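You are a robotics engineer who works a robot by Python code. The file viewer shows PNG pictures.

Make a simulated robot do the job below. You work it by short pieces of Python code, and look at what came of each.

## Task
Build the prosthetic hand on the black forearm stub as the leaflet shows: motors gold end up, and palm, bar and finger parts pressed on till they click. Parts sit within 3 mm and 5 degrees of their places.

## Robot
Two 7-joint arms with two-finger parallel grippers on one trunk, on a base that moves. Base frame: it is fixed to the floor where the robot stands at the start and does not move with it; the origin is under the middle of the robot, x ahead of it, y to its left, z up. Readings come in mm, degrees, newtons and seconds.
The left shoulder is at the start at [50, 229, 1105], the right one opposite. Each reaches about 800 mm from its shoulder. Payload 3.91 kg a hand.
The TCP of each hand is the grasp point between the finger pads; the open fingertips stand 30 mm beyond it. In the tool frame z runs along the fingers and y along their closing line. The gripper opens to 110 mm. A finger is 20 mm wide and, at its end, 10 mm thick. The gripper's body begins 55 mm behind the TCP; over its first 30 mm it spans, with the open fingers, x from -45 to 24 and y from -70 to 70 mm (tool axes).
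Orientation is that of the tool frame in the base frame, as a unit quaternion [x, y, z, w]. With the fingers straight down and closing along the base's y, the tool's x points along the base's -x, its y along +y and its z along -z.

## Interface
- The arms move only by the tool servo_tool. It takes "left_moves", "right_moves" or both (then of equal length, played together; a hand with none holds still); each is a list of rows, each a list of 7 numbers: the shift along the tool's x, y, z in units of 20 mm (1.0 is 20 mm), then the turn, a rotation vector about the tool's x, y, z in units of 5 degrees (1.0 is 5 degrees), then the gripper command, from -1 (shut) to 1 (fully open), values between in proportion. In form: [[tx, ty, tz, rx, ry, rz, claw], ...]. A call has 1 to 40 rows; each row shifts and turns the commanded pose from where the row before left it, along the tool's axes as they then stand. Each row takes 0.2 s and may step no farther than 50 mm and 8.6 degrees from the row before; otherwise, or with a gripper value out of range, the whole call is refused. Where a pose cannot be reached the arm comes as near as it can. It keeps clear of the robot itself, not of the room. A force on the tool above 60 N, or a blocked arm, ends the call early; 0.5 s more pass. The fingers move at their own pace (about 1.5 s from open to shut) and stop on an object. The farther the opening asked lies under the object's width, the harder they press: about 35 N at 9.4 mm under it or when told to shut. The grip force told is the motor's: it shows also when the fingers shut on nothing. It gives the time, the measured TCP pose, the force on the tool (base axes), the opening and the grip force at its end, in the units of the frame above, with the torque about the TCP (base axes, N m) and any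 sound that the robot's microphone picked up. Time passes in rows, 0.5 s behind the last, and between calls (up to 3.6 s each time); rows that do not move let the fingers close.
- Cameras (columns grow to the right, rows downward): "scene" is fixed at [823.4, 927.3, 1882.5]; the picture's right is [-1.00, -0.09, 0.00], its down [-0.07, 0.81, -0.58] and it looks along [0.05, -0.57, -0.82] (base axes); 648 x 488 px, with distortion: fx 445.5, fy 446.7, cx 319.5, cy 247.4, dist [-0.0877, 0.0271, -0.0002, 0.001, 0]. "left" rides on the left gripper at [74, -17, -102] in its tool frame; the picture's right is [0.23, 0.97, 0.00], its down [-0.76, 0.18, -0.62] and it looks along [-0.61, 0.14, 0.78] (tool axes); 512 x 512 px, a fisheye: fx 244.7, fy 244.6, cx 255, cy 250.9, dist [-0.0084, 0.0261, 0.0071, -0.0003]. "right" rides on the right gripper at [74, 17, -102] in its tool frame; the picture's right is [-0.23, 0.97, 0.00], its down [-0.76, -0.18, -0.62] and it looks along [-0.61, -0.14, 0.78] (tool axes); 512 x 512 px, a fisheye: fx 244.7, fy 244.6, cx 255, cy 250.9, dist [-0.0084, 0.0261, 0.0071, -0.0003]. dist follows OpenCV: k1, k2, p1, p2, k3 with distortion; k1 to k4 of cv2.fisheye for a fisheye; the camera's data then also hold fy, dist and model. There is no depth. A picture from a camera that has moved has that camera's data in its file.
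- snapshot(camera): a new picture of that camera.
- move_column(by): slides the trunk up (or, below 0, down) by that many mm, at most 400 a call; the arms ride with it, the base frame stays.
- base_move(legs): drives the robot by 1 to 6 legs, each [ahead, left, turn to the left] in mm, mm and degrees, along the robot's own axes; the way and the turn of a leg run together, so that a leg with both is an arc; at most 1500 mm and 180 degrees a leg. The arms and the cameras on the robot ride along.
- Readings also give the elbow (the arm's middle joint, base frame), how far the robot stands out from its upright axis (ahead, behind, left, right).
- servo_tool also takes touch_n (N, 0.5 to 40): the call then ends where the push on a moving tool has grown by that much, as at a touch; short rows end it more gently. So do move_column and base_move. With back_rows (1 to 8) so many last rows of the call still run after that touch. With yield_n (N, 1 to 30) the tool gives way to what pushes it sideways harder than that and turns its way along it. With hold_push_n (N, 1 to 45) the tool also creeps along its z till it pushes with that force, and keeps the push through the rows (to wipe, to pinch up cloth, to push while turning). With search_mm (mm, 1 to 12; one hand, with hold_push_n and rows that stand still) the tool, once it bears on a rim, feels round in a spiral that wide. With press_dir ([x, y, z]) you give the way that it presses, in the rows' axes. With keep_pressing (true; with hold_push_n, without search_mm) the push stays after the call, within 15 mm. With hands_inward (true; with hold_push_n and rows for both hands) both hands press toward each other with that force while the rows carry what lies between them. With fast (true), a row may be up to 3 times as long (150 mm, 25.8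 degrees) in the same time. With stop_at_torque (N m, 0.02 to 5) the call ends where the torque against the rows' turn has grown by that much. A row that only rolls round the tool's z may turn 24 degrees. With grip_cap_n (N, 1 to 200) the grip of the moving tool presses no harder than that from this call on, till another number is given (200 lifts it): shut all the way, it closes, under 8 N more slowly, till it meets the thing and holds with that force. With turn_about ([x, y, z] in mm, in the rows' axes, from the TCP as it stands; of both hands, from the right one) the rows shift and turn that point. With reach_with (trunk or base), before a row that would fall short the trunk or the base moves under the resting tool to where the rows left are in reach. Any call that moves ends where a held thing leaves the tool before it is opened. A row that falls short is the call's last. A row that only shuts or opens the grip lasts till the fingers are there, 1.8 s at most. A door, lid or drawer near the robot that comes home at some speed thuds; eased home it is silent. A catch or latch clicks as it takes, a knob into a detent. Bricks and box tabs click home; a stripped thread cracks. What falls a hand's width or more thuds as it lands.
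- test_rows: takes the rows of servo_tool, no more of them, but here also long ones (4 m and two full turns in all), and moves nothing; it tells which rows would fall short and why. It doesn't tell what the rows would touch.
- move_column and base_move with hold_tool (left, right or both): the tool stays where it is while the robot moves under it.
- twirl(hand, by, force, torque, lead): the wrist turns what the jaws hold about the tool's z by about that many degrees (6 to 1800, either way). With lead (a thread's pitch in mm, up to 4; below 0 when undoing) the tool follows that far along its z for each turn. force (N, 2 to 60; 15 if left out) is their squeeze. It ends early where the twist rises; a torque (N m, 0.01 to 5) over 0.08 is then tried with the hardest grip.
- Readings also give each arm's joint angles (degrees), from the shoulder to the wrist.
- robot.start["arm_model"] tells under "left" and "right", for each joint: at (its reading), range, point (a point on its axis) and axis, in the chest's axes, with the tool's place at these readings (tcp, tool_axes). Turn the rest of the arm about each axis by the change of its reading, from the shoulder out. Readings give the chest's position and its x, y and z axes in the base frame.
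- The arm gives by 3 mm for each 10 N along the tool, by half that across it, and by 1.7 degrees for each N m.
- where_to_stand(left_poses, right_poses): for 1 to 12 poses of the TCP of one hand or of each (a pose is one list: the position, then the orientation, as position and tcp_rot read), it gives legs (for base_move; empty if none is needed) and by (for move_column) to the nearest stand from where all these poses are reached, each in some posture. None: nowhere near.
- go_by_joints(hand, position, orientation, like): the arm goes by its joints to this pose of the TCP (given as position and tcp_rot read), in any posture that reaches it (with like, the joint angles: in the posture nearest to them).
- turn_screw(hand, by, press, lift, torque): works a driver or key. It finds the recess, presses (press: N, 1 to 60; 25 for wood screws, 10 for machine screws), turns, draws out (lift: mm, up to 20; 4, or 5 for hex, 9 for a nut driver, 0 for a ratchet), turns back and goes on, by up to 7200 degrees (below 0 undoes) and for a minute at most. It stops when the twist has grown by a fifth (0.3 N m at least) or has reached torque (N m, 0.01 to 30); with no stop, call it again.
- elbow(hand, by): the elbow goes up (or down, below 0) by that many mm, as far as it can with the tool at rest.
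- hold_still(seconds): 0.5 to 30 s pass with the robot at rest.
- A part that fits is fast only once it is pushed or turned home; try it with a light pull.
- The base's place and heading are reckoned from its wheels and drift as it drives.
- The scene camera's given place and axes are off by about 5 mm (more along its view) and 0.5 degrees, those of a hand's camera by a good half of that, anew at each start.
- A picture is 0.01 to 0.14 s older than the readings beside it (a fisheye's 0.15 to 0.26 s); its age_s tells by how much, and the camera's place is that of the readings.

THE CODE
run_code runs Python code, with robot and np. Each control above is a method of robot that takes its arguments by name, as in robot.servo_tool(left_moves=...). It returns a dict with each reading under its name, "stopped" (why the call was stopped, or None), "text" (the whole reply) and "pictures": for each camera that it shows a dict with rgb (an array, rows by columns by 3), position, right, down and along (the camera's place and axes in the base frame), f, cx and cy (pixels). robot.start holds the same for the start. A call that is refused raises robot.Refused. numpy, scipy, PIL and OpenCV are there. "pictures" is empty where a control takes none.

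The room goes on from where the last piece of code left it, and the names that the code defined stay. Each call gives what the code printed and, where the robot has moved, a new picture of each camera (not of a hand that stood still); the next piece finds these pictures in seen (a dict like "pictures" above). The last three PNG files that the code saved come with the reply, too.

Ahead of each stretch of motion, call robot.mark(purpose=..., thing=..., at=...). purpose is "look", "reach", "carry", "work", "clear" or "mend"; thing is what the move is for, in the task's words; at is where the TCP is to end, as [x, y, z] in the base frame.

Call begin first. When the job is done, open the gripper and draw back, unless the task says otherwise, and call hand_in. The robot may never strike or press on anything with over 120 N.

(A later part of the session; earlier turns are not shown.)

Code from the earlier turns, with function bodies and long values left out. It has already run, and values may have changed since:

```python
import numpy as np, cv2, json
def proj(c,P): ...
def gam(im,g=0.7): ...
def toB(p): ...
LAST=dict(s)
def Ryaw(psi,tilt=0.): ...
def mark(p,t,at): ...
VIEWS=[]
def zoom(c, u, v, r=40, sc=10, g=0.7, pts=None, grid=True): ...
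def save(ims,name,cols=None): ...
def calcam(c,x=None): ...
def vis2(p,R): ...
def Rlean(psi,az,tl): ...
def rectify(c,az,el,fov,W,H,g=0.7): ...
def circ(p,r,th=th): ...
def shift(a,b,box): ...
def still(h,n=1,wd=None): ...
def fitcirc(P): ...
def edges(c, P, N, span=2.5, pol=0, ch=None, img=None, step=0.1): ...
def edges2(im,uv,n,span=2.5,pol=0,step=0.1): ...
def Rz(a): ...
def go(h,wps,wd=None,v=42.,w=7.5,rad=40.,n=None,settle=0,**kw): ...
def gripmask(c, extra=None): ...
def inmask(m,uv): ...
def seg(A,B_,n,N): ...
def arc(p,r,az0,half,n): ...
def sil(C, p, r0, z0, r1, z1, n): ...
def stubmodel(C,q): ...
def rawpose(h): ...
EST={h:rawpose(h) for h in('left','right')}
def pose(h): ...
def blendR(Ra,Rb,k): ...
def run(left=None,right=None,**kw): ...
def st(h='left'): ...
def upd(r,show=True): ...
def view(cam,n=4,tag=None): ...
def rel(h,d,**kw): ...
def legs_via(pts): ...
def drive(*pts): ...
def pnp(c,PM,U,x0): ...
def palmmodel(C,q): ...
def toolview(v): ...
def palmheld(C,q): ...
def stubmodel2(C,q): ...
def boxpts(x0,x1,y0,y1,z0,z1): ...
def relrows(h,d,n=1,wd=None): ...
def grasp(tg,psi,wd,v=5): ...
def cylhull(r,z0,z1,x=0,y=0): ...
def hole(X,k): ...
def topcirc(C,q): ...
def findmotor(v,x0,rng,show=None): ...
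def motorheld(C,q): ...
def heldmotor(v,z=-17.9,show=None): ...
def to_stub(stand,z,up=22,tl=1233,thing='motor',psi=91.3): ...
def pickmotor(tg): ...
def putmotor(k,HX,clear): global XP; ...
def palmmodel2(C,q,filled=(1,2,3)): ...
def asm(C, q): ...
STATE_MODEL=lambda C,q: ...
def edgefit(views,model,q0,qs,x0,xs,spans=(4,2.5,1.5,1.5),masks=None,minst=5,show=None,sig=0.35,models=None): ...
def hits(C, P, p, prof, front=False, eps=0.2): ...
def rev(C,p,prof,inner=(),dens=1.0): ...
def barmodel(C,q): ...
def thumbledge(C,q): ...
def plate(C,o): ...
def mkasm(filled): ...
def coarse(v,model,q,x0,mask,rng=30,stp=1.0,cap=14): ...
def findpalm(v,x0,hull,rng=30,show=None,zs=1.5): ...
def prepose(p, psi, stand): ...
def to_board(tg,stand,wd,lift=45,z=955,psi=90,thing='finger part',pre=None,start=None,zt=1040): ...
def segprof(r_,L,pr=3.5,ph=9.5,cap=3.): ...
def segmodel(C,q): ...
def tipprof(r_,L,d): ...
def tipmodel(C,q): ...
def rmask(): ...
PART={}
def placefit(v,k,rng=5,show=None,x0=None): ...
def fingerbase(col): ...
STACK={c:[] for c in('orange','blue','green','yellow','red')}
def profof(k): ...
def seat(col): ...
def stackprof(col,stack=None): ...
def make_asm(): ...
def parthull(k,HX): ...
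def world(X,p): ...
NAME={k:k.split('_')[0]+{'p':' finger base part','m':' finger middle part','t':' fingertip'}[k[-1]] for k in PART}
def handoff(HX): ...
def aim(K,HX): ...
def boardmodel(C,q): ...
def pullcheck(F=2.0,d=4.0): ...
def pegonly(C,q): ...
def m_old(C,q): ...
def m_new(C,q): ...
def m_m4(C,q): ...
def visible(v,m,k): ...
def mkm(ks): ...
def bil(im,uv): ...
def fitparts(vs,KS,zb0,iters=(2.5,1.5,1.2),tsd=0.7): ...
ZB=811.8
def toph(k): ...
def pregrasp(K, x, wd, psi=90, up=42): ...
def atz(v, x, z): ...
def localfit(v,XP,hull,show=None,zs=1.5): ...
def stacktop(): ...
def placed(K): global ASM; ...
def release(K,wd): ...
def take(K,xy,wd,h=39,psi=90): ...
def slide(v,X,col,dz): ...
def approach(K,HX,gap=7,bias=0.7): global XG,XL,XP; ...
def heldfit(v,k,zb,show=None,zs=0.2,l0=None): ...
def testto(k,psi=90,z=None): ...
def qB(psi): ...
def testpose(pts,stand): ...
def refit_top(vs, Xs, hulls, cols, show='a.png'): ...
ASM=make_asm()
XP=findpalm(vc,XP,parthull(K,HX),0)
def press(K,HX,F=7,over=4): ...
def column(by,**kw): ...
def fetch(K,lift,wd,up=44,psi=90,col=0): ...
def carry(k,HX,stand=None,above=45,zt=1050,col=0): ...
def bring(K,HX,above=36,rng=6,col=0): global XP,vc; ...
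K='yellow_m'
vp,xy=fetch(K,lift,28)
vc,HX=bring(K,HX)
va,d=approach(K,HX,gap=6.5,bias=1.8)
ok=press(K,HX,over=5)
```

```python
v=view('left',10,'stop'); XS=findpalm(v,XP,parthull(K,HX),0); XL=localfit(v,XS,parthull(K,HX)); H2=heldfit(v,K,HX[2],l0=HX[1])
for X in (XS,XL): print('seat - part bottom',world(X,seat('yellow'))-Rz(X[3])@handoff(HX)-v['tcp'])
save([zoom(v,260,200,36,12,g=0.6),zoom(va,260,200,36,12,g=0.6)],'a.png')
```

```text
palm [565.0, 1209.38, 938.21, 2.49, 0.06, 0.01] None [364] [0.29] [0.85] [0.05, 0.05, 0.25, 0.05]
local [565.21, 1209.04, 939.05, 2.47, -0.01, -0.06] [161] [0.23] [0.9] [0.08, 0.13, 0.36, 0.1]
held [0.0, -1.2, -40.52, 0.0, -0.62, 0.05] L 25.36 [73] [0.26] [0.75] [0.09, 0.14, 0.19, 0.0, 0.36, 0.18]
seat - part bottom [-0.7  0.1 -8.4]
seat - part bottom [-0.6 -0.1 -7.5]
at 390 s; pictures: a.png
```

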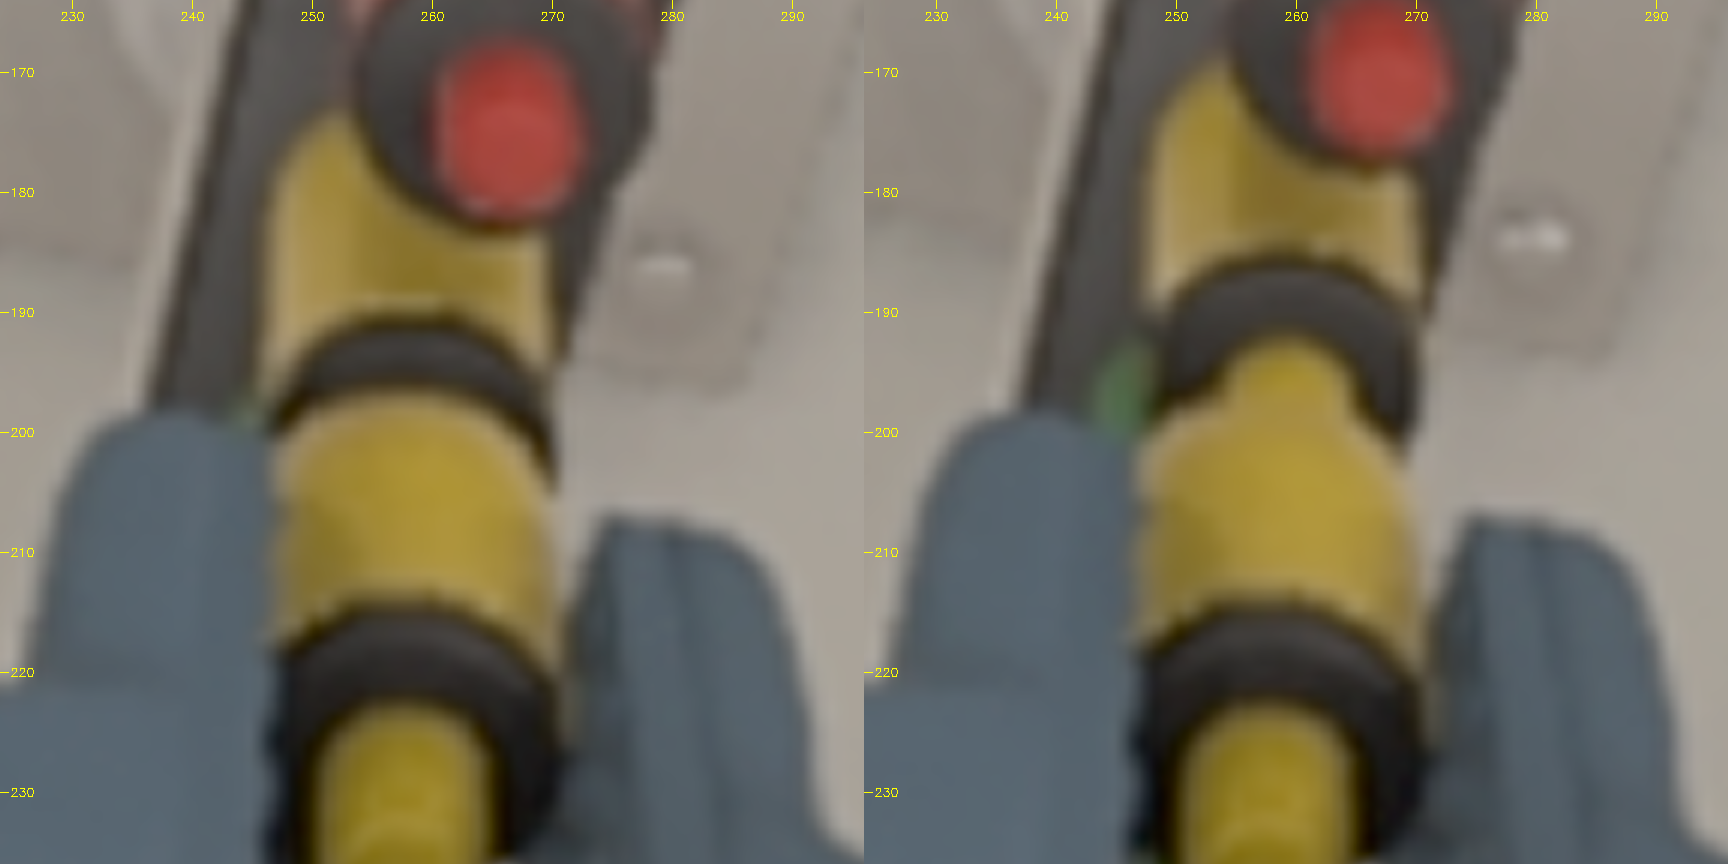

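```python
p,R=pose('left'); tg=p+[-0.4,-0.6,-5.2]; mark('work',NAME[K],tg)
r=go('left',[([tg[0],tg[1],p[2]-1],None),(tg-[0,0,5],None)],v=2.5,rad=0.5,touch_n=8); print('dz',rawpose('left')[0][2]-p[2])
ok='snap' in r['text']; print('snap',ok)
if ok: held=pullcheck()
```

```text
>> heard: snap | stops so far: 2, the hardest at 64 N
left read [ 567.8 1199.1 1038.9] est [ 566.4 1198.4 1034.6] yaw 92.6 zax [-0.1  0.2] F [-1.9  3.   3.5] T [ 91. 114. -10.] w 15.8 g 35.1
   q [88.7, 133.4, -84.7, 50.6, -92.3, 93.8, -132.0] base [191.5 514.3 -38.5] chest z 1202.3 t 391.4
dz -5.899999999999864
snap True
>> stops so far: 2, the hardest at 64 N
pull: F before [-1.9  3.   3.5] after [-2.7  1.9 -4.7] dz read 0.0 FREE?
at 394 s; pictures: scene, left
```

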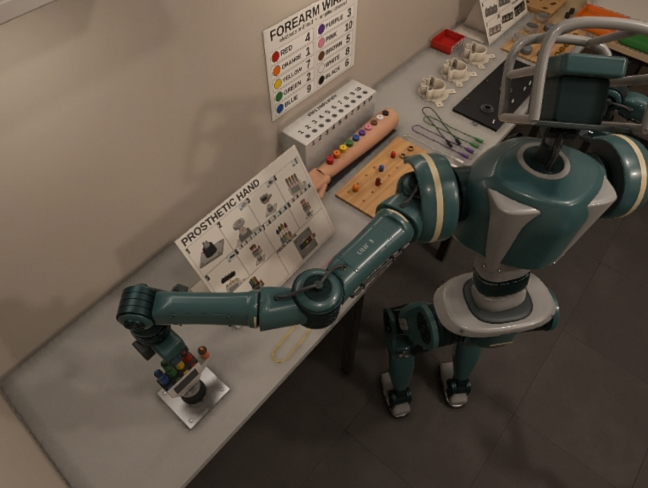

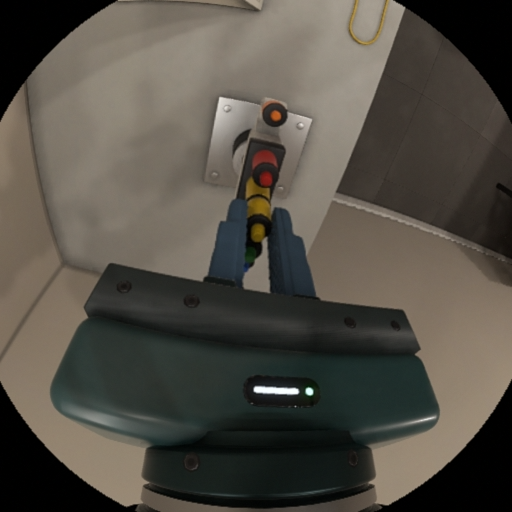

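```python
print('pop' in LAST['text'])
v=view('left',8,'seated'); XS=findpalm(v,XP,parthull(K,HX),0); XL=localfit(v,XS,parthull(K,HX))
dd=world(XL,seat('yellow'))-Rz(XL[3])@handoff(HX)-v['tcp']; print('seat - part bottom',dd)
save([zoom(v,260,200,36,12,g=0.6)],'c.png')
if abs(dd[2])>4: raise RuntimeError('look')
PART[K]['q'][1]=25.0
placed(K); lift=release(K,28); print('pop' in LAST['text']); K='red_m'
vp,xy=fetch(K,lift,28)
```

```text
False
palm [565.08, 1208.83, 938.14, 2.47, -0.14, 0.16] None [358] [0.29] [0.82] [0.05, 0.05, 0.25, 0.05]
local [565.34, 1208.36, 939.88, 2.7, -0.01, -0.01] [151] [0.3] [0.87] [0.09, 0.13, 0.36, 0.11]
seat - part bottom [ 0.1 -0.2 -0.5]
>> stops so far: 2, the hardest at 64 N
open 27.7 lift 32.3
False
rows 29
>> stops so far: 2, the hardest at 64 N
left read [662.5 368.4 887.8] est [663.7 369.1 887.4] yaw 89.9 zax [-0.1 -0.1] F [0.4 0.  0.3] T [-45.  29. -10.] w 27.7 g 0.1
   q [70.2, 40.9, -85.6, 98.3, -106.1, 83.6, 6.0] base [191.5 514.3 -38.5] chest z 1200.7 t 401.1
red_m [664.24, 373.59, 809.67] (9.8, 5.1) [97] [0.23] [0.91]
part [664.5 372.4] off [0.8 3.3]
at 401 s; pictures: scene, left, c.png, a.png
```

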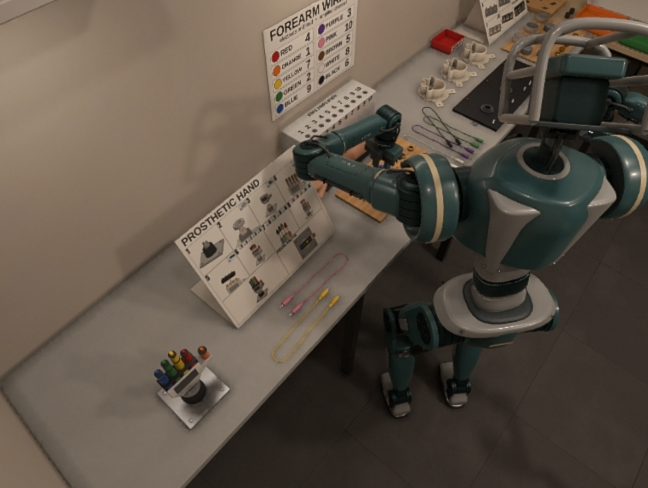

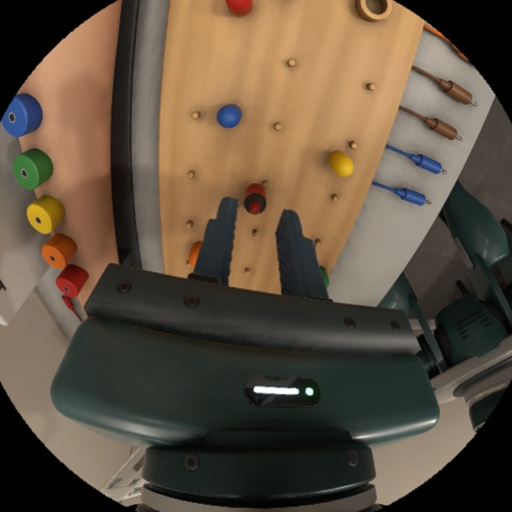

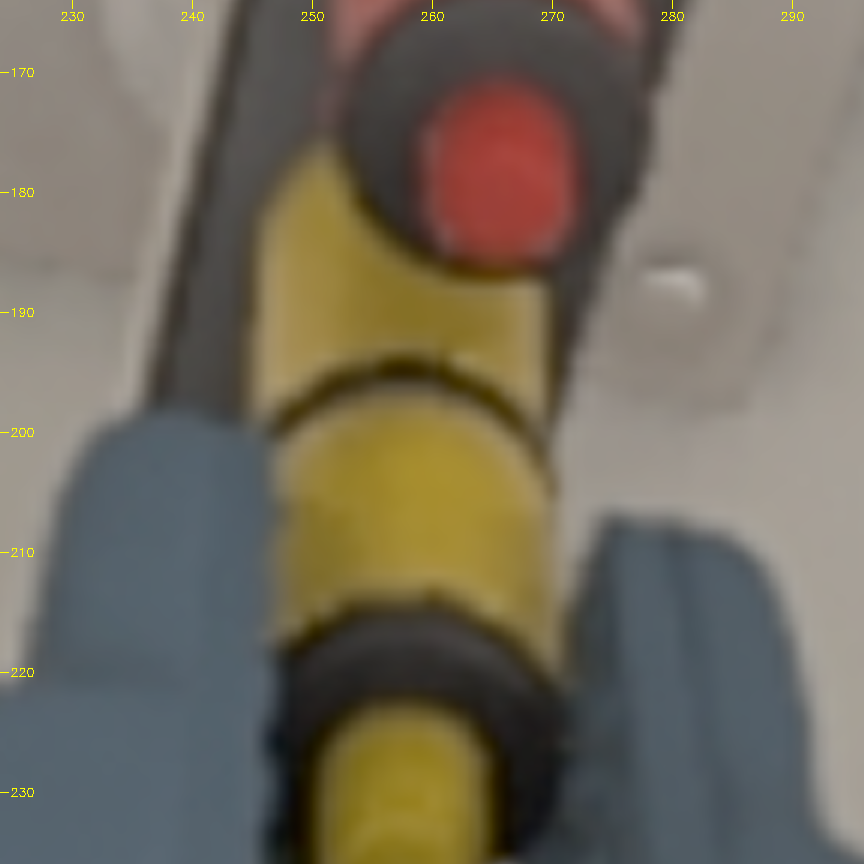

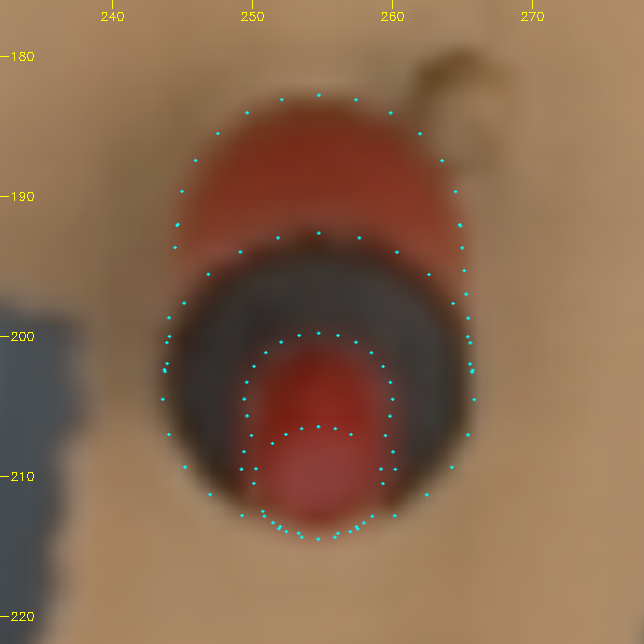

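```python
vg,HX=take(K,xy,28,h=38.5)
```

```text
>> stops so far: 2, the hardest at 64 N
left read [664.6 371.9 853.5] est [664.5 372.2 851.4] yaw 89.9 zax [-0.1 -0.1] F [ 0.2 -0.1 -0.5] T [  6.  -8. -10.] w 27.7 g 0.1
   q [66.8, 40.4, -87.2, 95.9, -109.0, 79.7, 5.0] base [191.5 514.3 -38.5] chest z 1200.7 t 403.5
>> stops so far: 2, the hardest at 64 N
left read [664.7 371.8 853.4] est [664.6 372.2 851.6] yaw 89.9 zax [-0.1 -0.1] F [ 0.4 -0.8  0.3] T [-20.  10.  30.] w 15.7 g 35.1
   q [66.8, 40.4, -87.2, 95.9, -109.0, 79.7, 5.0] base [191.5 514.3 -38.5] chest z 1200.7 t 404.3
zb -40.71
held [-0.18, -0.22, -40.86, 0.0, 0.28, 0.54] L 21.35 [66] [0.37] [0.79] [0.1, 0.16, 0.19, 0.0, 0.4, 0.21]
at 404 s; pictures: scene, left, a.png
```

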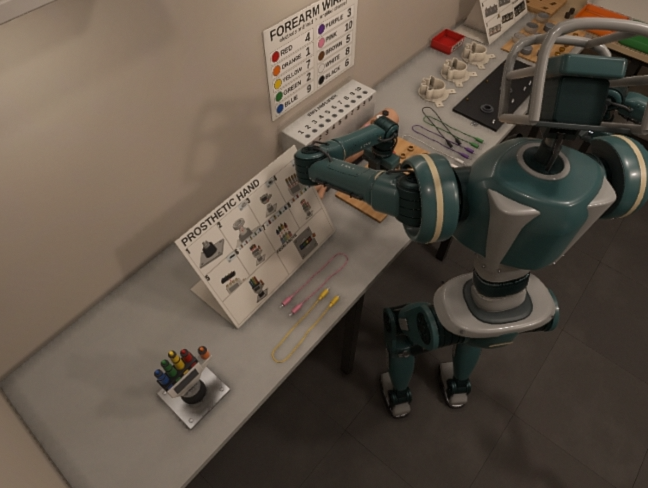

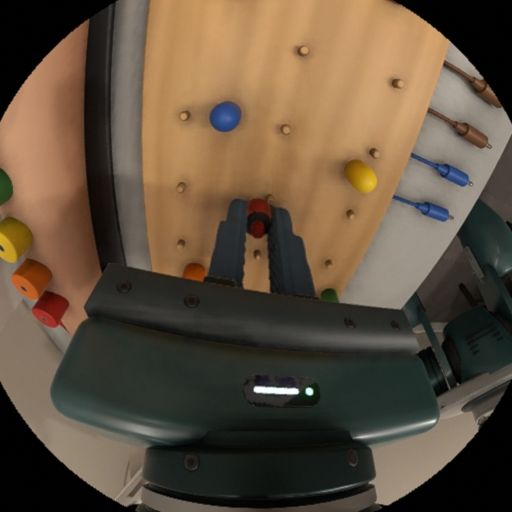

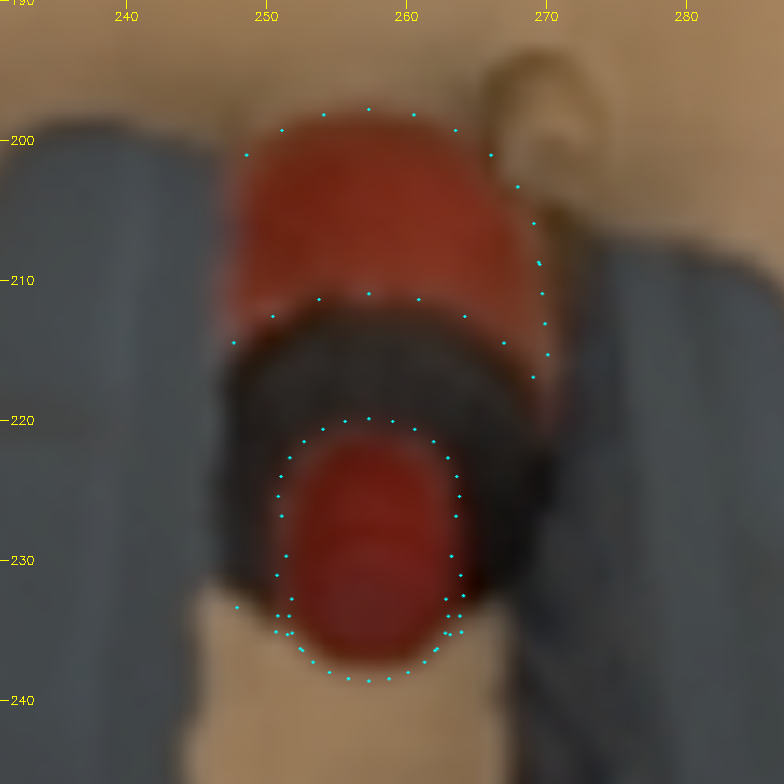

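```python
PART[K]['q'][1]=21.8
vc,HX=bring(K,HX)
print(aim(K,HX)-pose('left')[0])
va,d=approach(K,HX,gap=6.5,bias=1.5)
```

```text
>> stops so far: 2, the hardest at 64 N
left read [ 569.1 1175.7 1083.2] est [ 568.3 1175.3 1081.7] yaw 92.2 zax [-0.1  0.3] F [-0.3  0.1 -0.9] T [ 12. -16.  10.] w 15.7 g 35.3
   q [81.8, 136.9, -79.6, 58.5, -87.7, 97.0, -127.2] base [191.5 514.3 -38.5] chest z 1199.2 t 410.3
palm [565.84, 1207.51, 937.98, 2.56, -0.13, 0.16] (5.6, 3.6) [346] [0.23] [0.83] [0.06, 0.09, 0.37, 0.07]
held [-0.08, 0.06, -40.86, 0.0, 0.02, 0.45] L 21.4 [66] [0.34] [0.79] [0.09, 0.16, 0.2, 0.0, 0.38, 0.19]
[ -0.1  -1.4 -47.2]
>> stops so far: 2, the hardest at 64 N
left read [ 569.4 1173.7 1051.3] est [ 568.6 1173.8 1050.8] yaw 92.2 zax [-0.1  0.3] F [-0.2 -0.  -0.4] T [-12.  16.  10.] w 15.7 g 35.1
   q [86.5, 137.4, -83.5, 60.7, -90.0, 94.7, -126.0] base [191.5 514.3 -38.5] chest z 1199.8 t 412.1
palm [565.22, 1209.43, 938.23, 2.75, -0.21, 0.14] (4.7, 1.9) [277] [0.31] [0.81] [0.06, 0.1, 0.37, 0.06]
local [565.88, 1208.59, 940.75, 2.41, -0.08, -0.05] [86] [0.3] [0.86] [0.14, 0.22, 0.51, 0.18]
seat local/global [ 567.8 1174.9  995.9] [ 567.9 1174.6  995.9]
corr [ -0.6   1.  -14. ]
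at 412 s; pictures: scene, left, b.png, a.png
```

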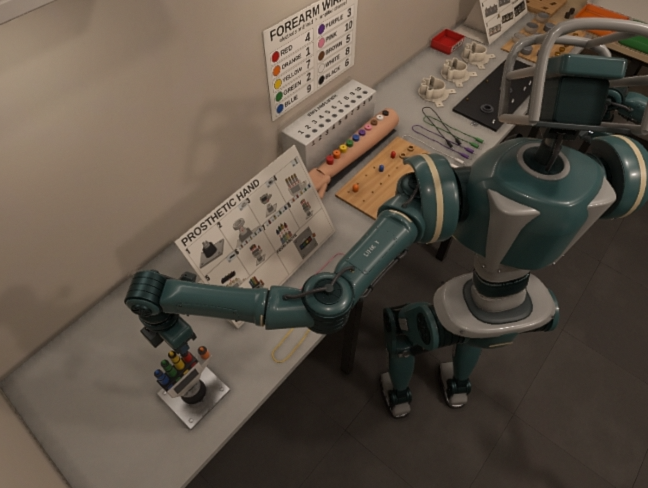

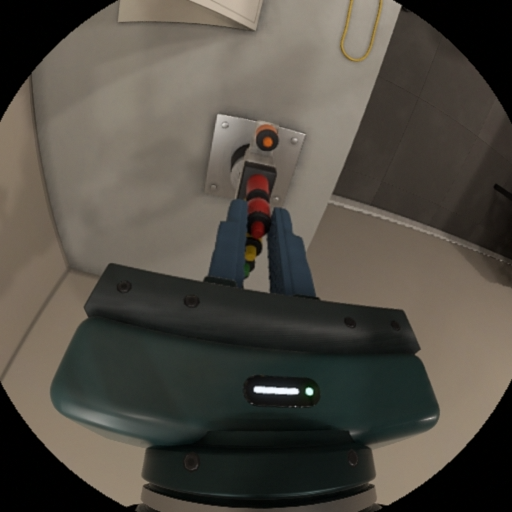

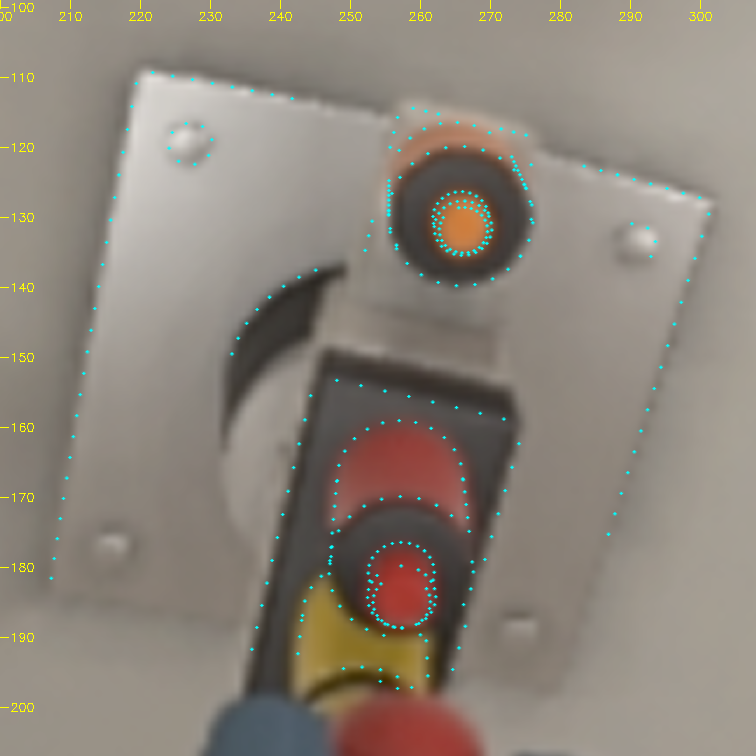

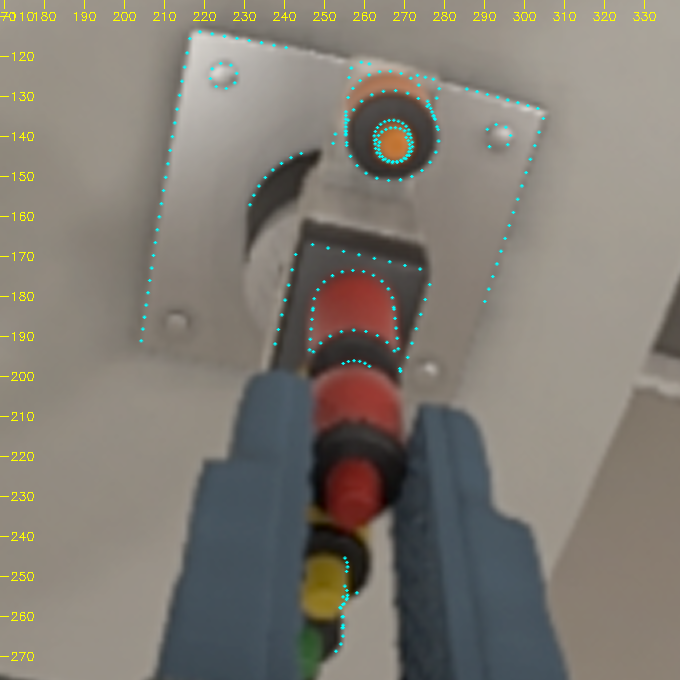

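```python
XP=slide(va,XP,'red',-1.7); print(aim(K,HX)-pose('left')[0])
def pullcheck(F=2.0,d=4.0):
    z0=rawpose('left')[0][2]; F0=toB(LAST['left_contact_force'])
    r=run(relrows('left',[0,0,d],10),touch_n=float(max(1.5,F+min(F0[2],3.)))); F1=toB(LAST['left_contact_force']); dz=rawpose('left')[0][2]-z0
    ok=(r['stopped'] is not None or (F1[2]<-1.5 and dz<1)) and 'pop' not in r['text']
    print('pull: F before',F0,'after',F1,'dz read',round(dz,1),'holds' if ok else 'FREE?'); return ok
ok=press(K,HX,over=5); print('snap',ok)
if ok: held=pullcheck()
```

```text
[ -0.9   1.9 -15.7]
>> heard: snap | stops so far: 2, the hardest at 64 N | stopped in row 9 (left hand): the force on the tool changed by as much as was asked; the commanded pose now lies on the row's line, as far along as the tool got
left read [ 568.6 1175.3 1033.9] est [ 568.6 1175.3 1033.9] yaw 92.2 zax [0.  0.4] F [-0.5  1.5  1.4] T [-19. -26.  10.] w 15.7 g 35.1
   q [88.0, 137.5, -86.0, 60.5, -90.3, 92.8, -126.4] base [191.5 514.3 -38.5] chest z 1199.7 t 414.6
height over seat -1.1
snap True
>> stops so far: 2, the hardest at 64 N | stopped in row 2 (left hand): the force on the tool changed by as much as was asked; the commanded pose now lies on the row's line, as far along as the tool got
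pull: F before [-0.5  1.5  1.4] after [1.4 4.2 0.8] dz read 0.0 holds
at 416 s; pictures: scene, left
```

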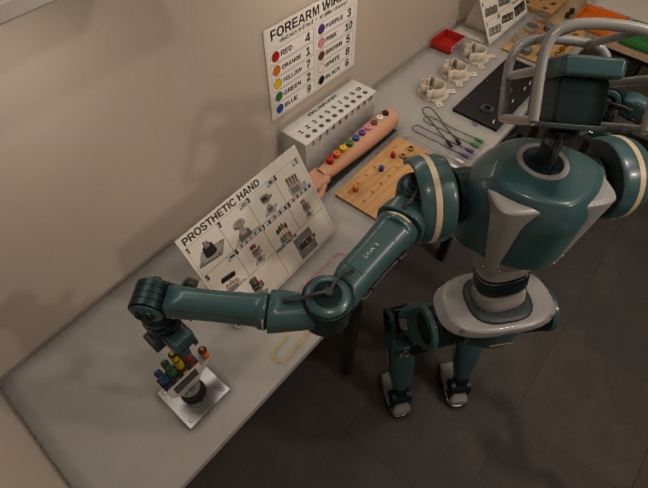

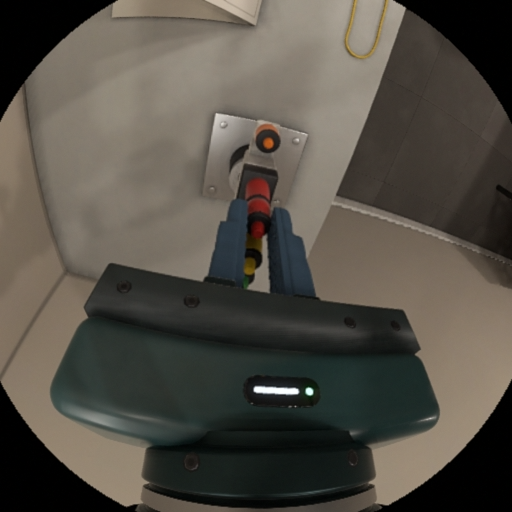

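```python
z0=rawpose('left')[0][2]
r=run(relrows('left',[0.1,0.3,2.0],5)+still('left',0),touch_n=5.); st(); print('dz',rawpose('left')[0][2]-z0,'pop' in r['text'])
v=view('left',8,'seated'); save([zoom(v,260,200,36,12,g=0.6)],'c.png')
```

```text
>> stops so far: 2, the hardest at 64 N
left read [ 568.5 1175.3 1033.9] est [ 568.6 1175.4 1035.9] yaw 92.5 zax [-0.   0.3] F [ 0.4  2.6 -3.4] T [52. 13. 20.] w 15.7 g 35.0
   q [87.9, 137.7, -86.0, 60.9, -90.1, 92.8, -126.2] base [191.5 514.3 -38.5] chest z 1199.1 t 416.8
dz 0.0 False
at 417 s; pictures: scene, c.png
```

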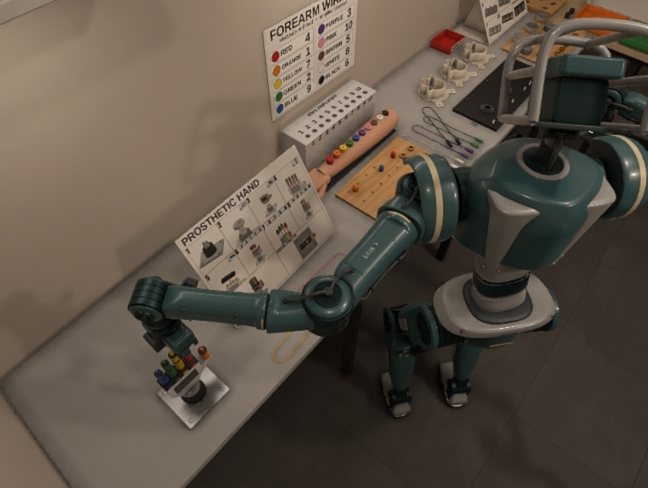

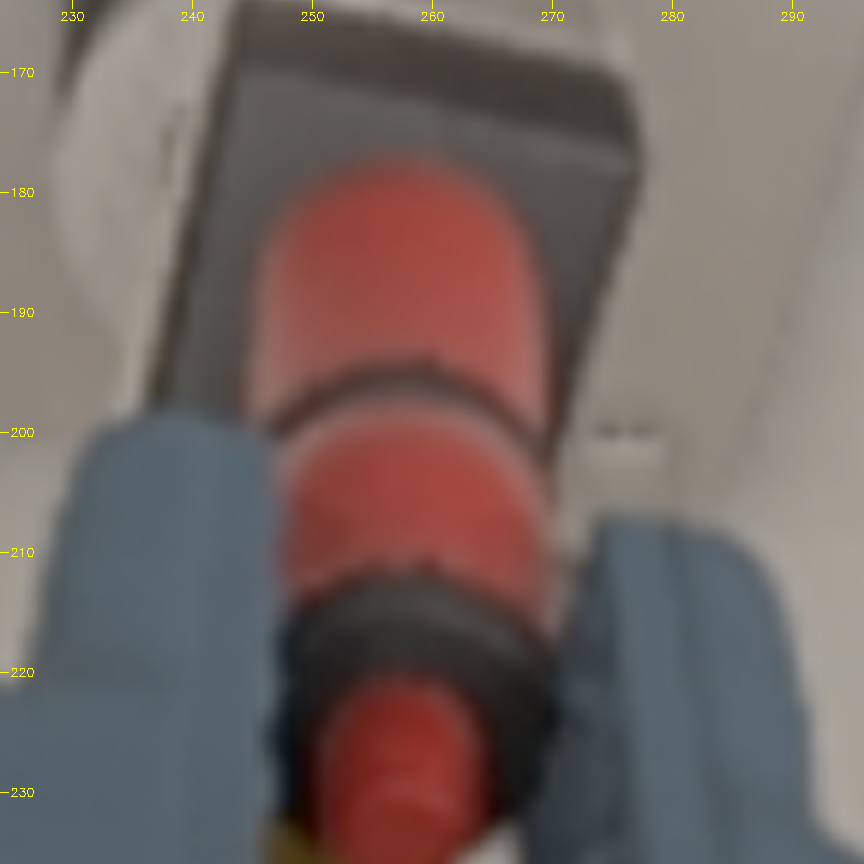

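```python
placed(K)
def ortho(v,cx,cy,z,half=40,sc=6):
    c=calcam(v); g=np.arange(-half,half,1/sc); L_,A_=np.meshgrid(cy+g,cx-g,indexing='ij')
    uv=proj(c,np.stack([A_,L_,np.full_like(A_,z)],-1)); im=np.clip(bil(gam(c['rgb'],0.8),uv),0,255).astype(np.uint8)
    for sg in(-1,1):
        cv2.rectangle(im,(int((half+sg*8)*sc),int((half-10)*sc)),(int((half+sg*24.5)*sc),int((half+10)*sc)),(0,255,255),1)
    return im
ims=[]
for k in ['orange_t','blue_t','green_t','yellow_t','red_t']:
    xy=PART[k]['pos']; cand=[]
    for v in VIEWS[70:]:
        if v['cam']!='left' or v['tcp'][1]>600: continue
        c=calcam(v); m=gripmask(v); uv=proj(c,np.array([[xy[0]+a,xy[1]+b,ZB] for a in(-25,0,25) for b in(-15,0,15)]))
        if inmask(m,uv).all(): cand.append((np.linalg.norm(c['position'][:2]-xy)+0.3*(c['position'][2]-950),len(cand),v))
    cand.sort(key=lambda t:t[0]); v=cand[0][2]; x=placefit(v,k,7); p=atz(v,x,ZB)
    print(k,p,v['tcp']); ims.append(ortho(v,p[0],p[1],ZB+3))
save(ims,'a.png',3)
```

```text
orange_t [699.43, 440.49, 812.17] (8.3, 4.6) [51] [0.2] [0.98]
orange_t [699.6 440.7] [632.8 446.8 851. ]
blue_t [695.78, 314.09, 810.89] (13.5, 4.0) [49] [0.1] [1.0]
blue_t [695.7 314. ] [664.6 372.2 851.6]
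green_t [579.62, 442.21, 811.57] (12.4, 6.3) [47] [0.09] [0.98]
green_t [579.7 442.1] [633.  446.4 890.8]
yellow_t [607.43, 328.02, 810.57] (10.5, 4.0) [29] [0.18] [0.93]
yellow_t [607.5 328. ] [594.9 406.  851.3]
red_t [705.68, 234.7, 811.47] (12.8, 5.9) [46] [0.1] [1.0]
red_t [705.6 234.7] [648.2 305.3 851.6]
at 417 s; pictures: a.png
```

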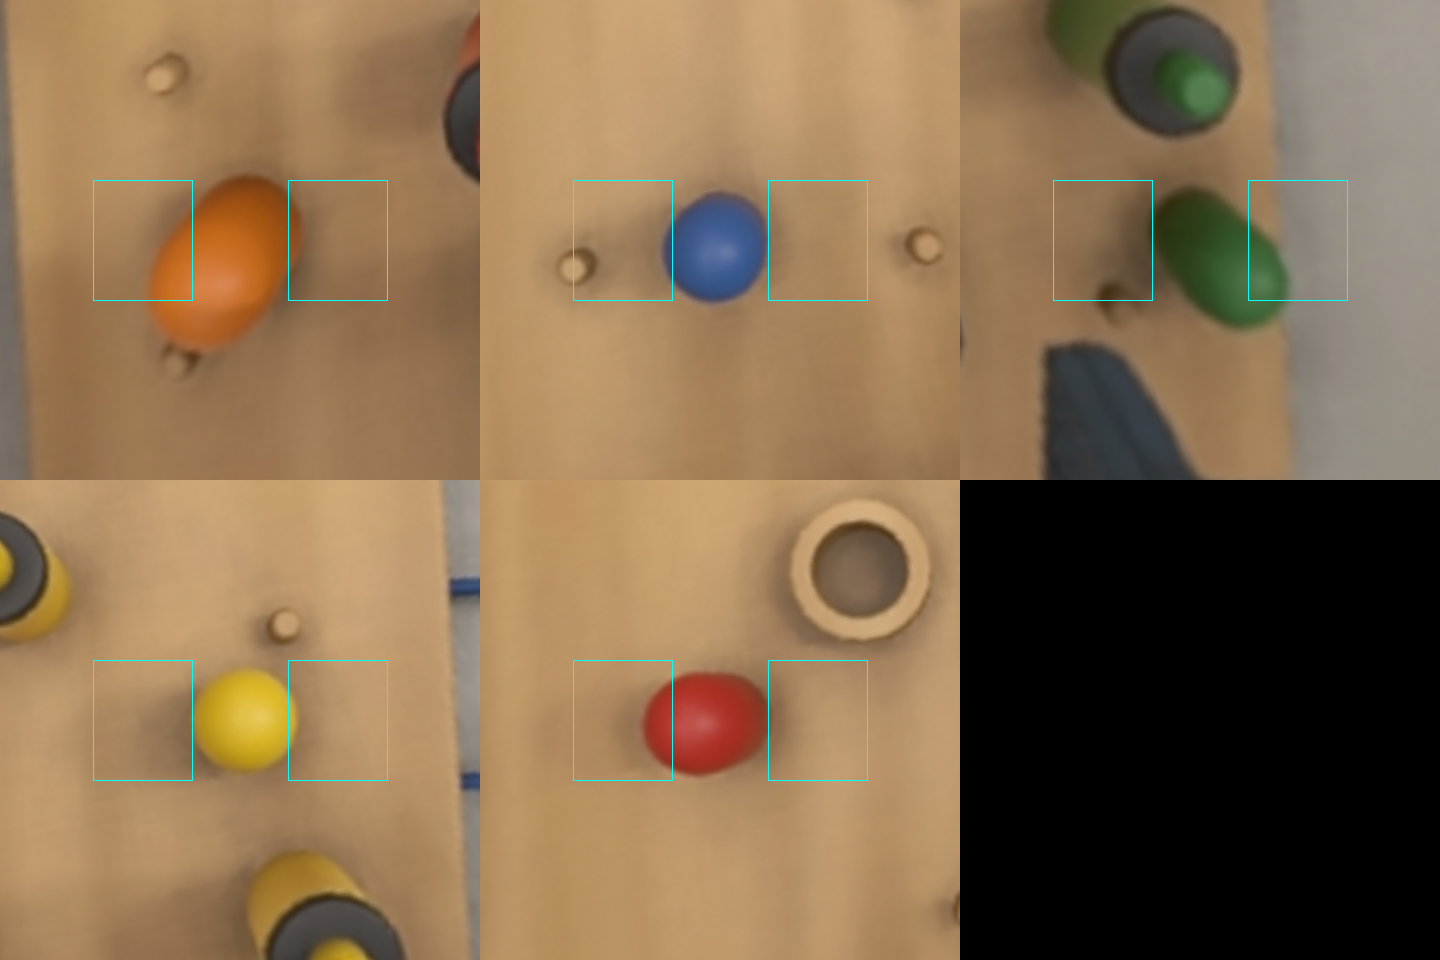

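```python
PART['orange_t']['pos']=np.array([700.5,440.5]); PART['blue_t']['pos']=np.array([695.7,313.6]); PART['green_t']['pos']=np.array([579.9,441.7]); PART['yellow_t']['pos']=np.array([608.3,327.5]); PART['red_t']['pos']=np.array([705.6,234.5])
lift=release(K,30); print('pop' in LAST['text']); K='orange_t'
vp,xy=fetch(K,lift,30)
save([ortho(vp,xy[0],xy[1],ZB+3)],'b.png')
```

```text
>> stops so far: 2, the hardest at 64 N
open 29.6 lift 34.5
False
rows 27
>> stops so far: 2, the hardest at 64 N
left read [700.8 441.3 884.1] est [700.6 440.8 881.2] yaw 89.9 zax [0. 0.] F [ 0.  -0.2 -0.8] T [-14.   2.   0.] w 29.6 g 0.0
   q [65.8, 53.7, -81.8, 102.7, -106.5, 82.1, -2.6] base [191.5 514.3 -38.5] chest z 1199.6 t 423.7
orange_t [701.96, 439.36, 810.51] (7.1, 4.0) [45] [0.19] [1.0]
part [702.1 438.6] off [ 1.5 -2.2]
at 424 s; pictures: scene, left, a.png, b.png
```

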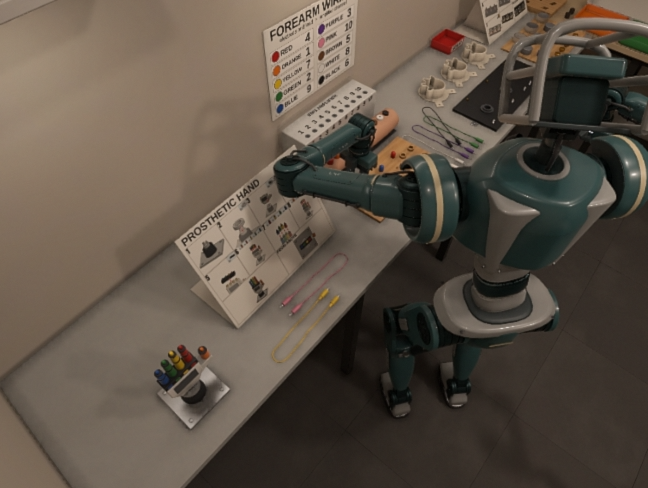

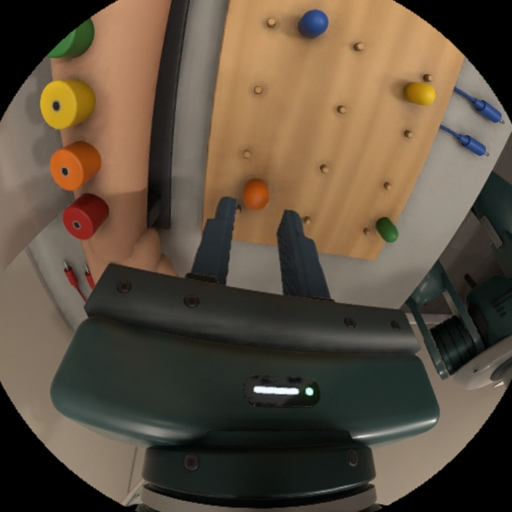

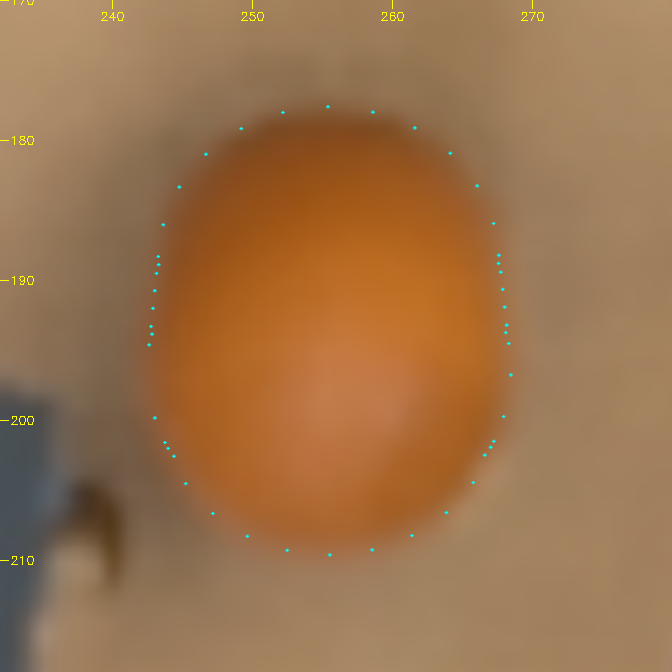

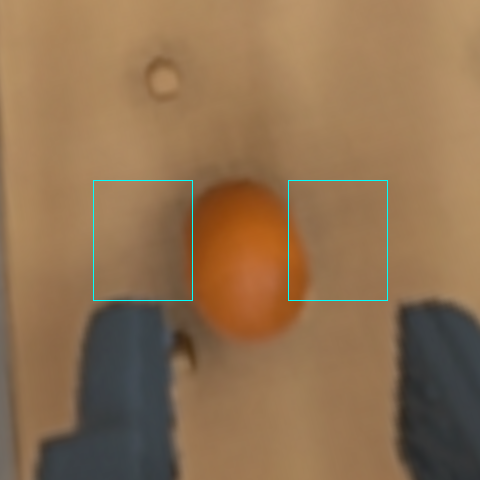

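```python
def resync(v,K,k=0.7):
    p,R=pose('left'); pr=rawpose('left')[0]; p=p+k*(pr-p); EST['left']=(p,R); v=dict(v); v['tcp']=p.copy()
    x=placefit(v,K,8); xy=atz(v,x,ZB+0.0); print('part',xy,'off',xy-p[:2]); return v,xy
vp,xy=resync(vp,K)
vg,HX=take(K,xy,30,h=34.5)
```

```text
orange_t [702.02, 440.05, 811.87] (7.2, 4.3) [46] [0.19] [1.0]
part [702.  440.1] off [ 1.3 -1.1]
>> stops so far: 2, the hardest at 64 N
left read [703.6 439.3 845.6] est [702.6 439.8 846.1] yaw 89.9 zax [ 0.1 -0.1] F [0.2 0.6 0.1] T [10. 20.  0.] w 29.6 g 0.0
   q [62.3, 51.7, -83.3, 98.6, -109.4, 77.8, -3.8] base [191.5 514.3 -38.5] chest z 1199.6 t 426.0
>> stops so far: 2, the hardest at 64 N
left read [703.4 439.3 845.6] est [702.6 439.8 846. ] yaw 89.9 zax [0. 0.] F [ 0.1 -0.4  0.3] T [-33. -23. -20.] w 18.1 g 35.1
   q [62.3, 51.7, -83.3, 98.6, -109.4, 77.8, -3.8] base [191.5 514.3 -38.5] chest z 1199.6 t 426.8
zb -34.0
held [-0.39, 1.57, -33.97, 0.0, -0.05, 0.04] L 23.7 [26] [0.24] [0.92] [0.1, 0.15, 0.2, 0.0, 0.45, 0.26]
at 427 s; pictures: scene, left, a.png
```

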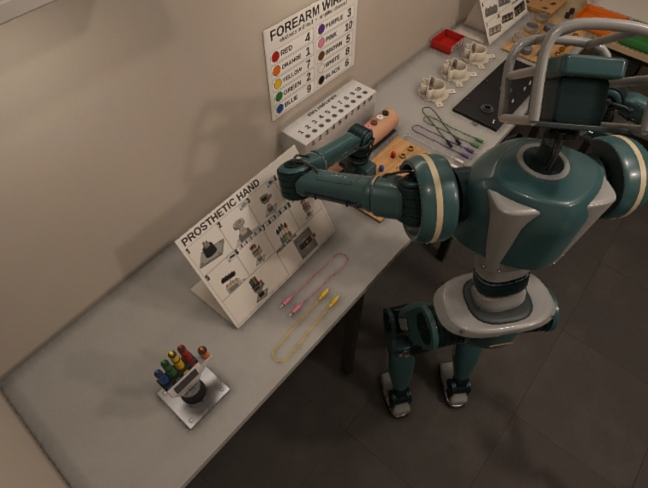

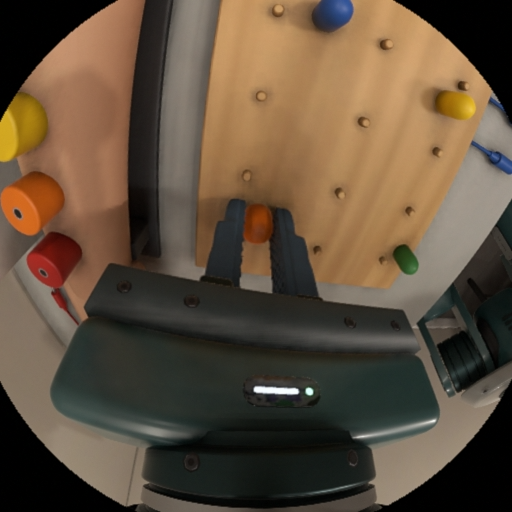

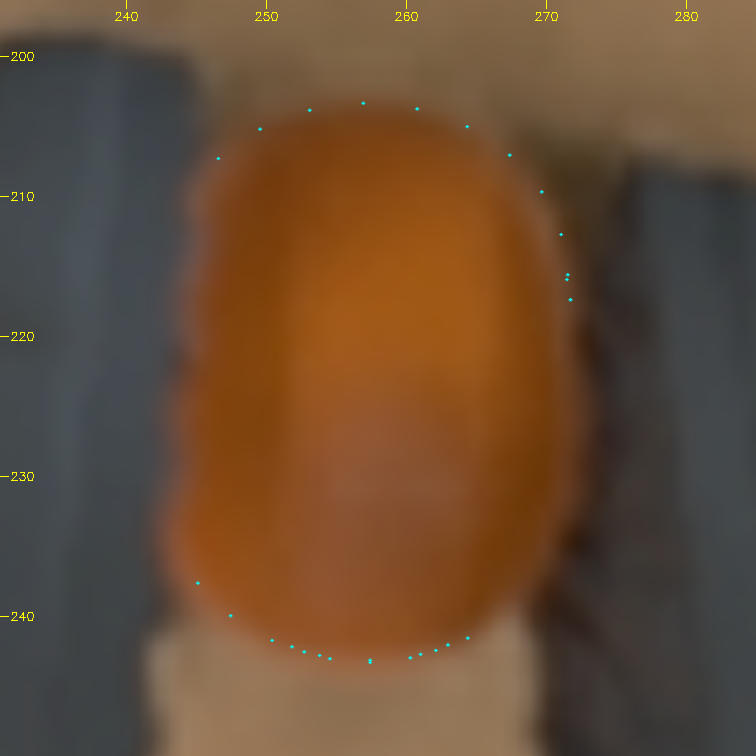

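```python
vc,HX=bring(K,HX)
print(aim(K,HX)-pose('left')[0])
```

```text
>> stops so far: 2, the hardest at 64 N
left read [ 566.5 1139.2 1021.2] est [ 568.2 1138.5 1022.6] yaw 92.4 zax [-0.3 -0. ] F [-0.8  0.6  0.3] T [ -1. -50.  10.] w 18.1 g 34.6
   q [88.9, 142.5, -88.7, 73.6, -89.5, 91.1, -118.2] base [191.5 514.3 -38.5] chest z 1201.2 t 432.3
palm [567.6, 1209.98, 938.56, 2.23, 0.11, -0.11] (3.6, 2.1) [196] [0.21] [0.84] [0.08, 0.17, 0.43, 0.08]
held [-0.24, 1.96, -33.98, 0.0, 0.31, -0.19] L 23.73 [26] [0.36] [0.73] [0.12, 0.16, 0.2, 0.0, 0.45, 0.27]
[  2.6  -0.  -44.9]
at 432 s; pictures: scene, left, b.png
```

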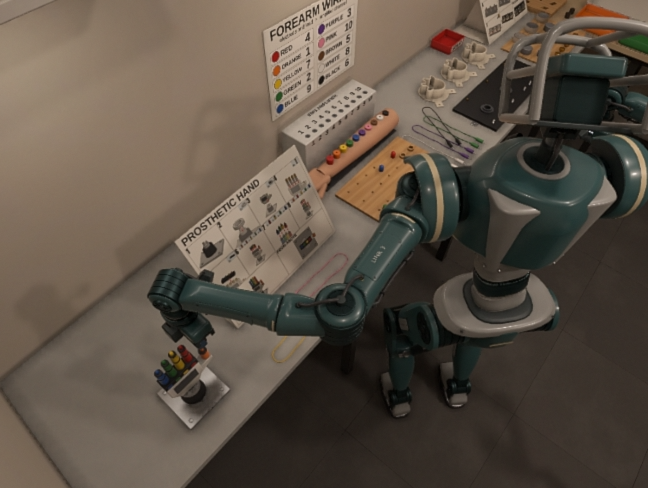

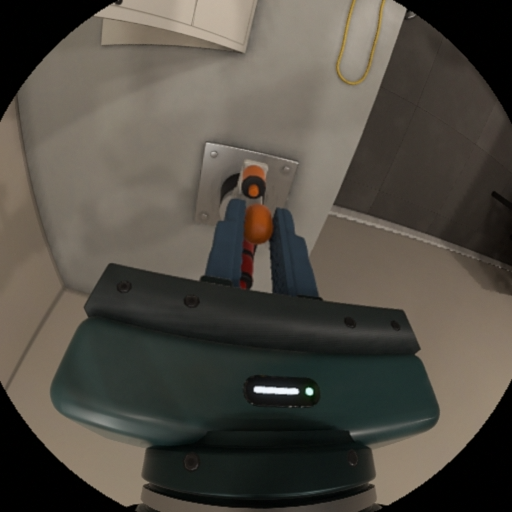

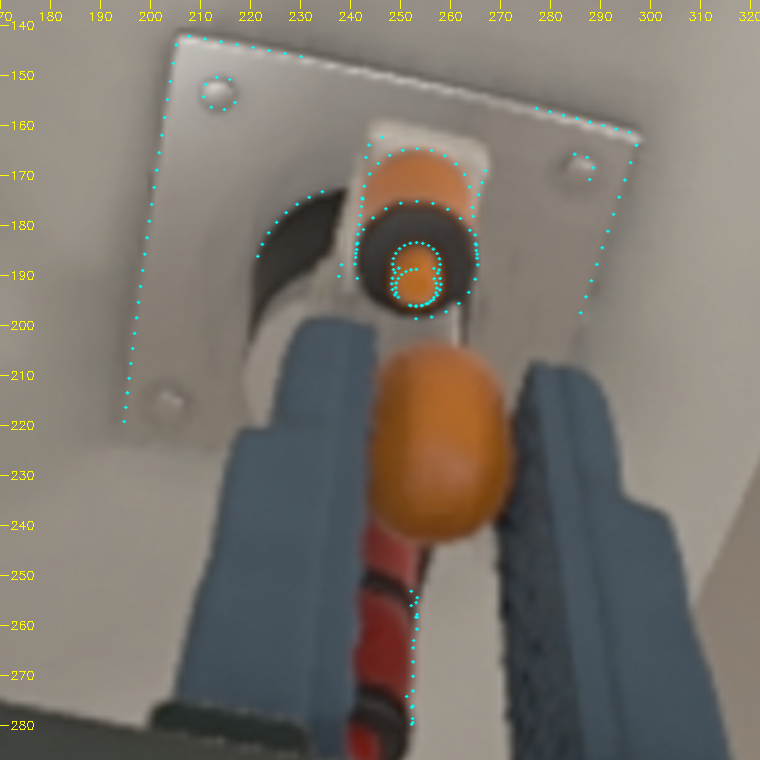

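```python
def colfit(v,X,col,hull,show=None):
    def f(C,q):
        E=ASM(C,q); return [E[len(E)-5+list(STACK).index(col)]]
    _,Y,info=edgefit([v],f,[0.],[1e-3],[np.r_[X[:4],0,0]],[2,2,.01,.01,.01,.01],masks=[gripmask(v,hull)],spans=(1.5,1.5,1.2),show=show)
    print('column',np.round(Y[0][:3],2).tolist(),info['n'],info['med'],info['inl'],np.round(info['sd'][1:3],2).tolist()); return Y[0]
def approach(K,HX,gap=6.5,bias=2.2):
    global XP,XG,XL
    col=K.split('_')[0]; tg=aim(K,HX)+[0,0,9.5+gap]; Rt=Ryaw(90+XP[3]); p,R=pose('left')
    go('left',[(tg+[0,0,min(14,0.6*(p[2]-tg[2]))],Rt),(tg,Rt)],v=10,rad=8,settle=2)
    if LAST['stopped']: raise RuntimeError('stopped')
    v=view('left',8,'pre'); XG=findpalm(v,XP,parthull(K,HX),3,show='b.png'); XL=colfit(v,XG,col,parthull(K,HX),'a.png')
    XP=slide(v,XG,col,bias); X2=slide(v,XL,col,bias); print('seat global/column',world(XP,seat(col)),world(X2,seat(col)))
    XP[:2]+=0.5*(world(X2,seat(col))-world(XP,seat(col)))[:2]
    d=aim(K,HX)-pose('left')[0]; print('corr',d); return v,d
X=findpalm(vc,XP,parthull(K,HX),0); Y=colfit(vc,X,'orange',parthull(K,HX)); print(world(X,seat('orange')),world(Y,seat('orange')))
va,d=approach(K,HX)
```

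```text
palm [567.62, 1209.91, 938.69, 2.24, 0.14, -0.11] None [197] [0.2] [0.82] [0.08, 0.17, 0.43, 0.08]
column [567.67, 1209.88, 938.69] [96] [0.25] [0.83] [0.05, 0.07]
[ 570.3 1141.   941.9] [ 570.4 1141.   942.1]
>> stops so far: 2, the hardest at 64 N
left read [ 568.8 1139.3  991.6] est [ 570.1 1138.8  993. ] yaw 92.5 zax [-0.3 -0.1] F [ 0.3 -0.  -0.2] T [-36.  -1.  20.] w 18.1 g 35.2
   q [91.8, 142.0, -92.2, 73.1, -91.2, 88.9, -118.0] base [191.5 514.3 -38.5] chest z 1197.9 t 433.6
palm [566.3, 1209.93, 937.89, 2.2, -0.11, -0.11] (1.9, 0) [123] [0.24] [0.84] [0.11, 0.18, 0.42, 0.09]
column [566.52, 1209.98, 937.89] [33] [0.28] [0.85] [0.09, 0.09]
seat global/column [ 569.3 1139.9  943.6] [ 569.5 1140.   943.5]
corr [ -0.4  -0.6 -15.4]
at 434 s; pictures: scene, left, b.png, a.png
```

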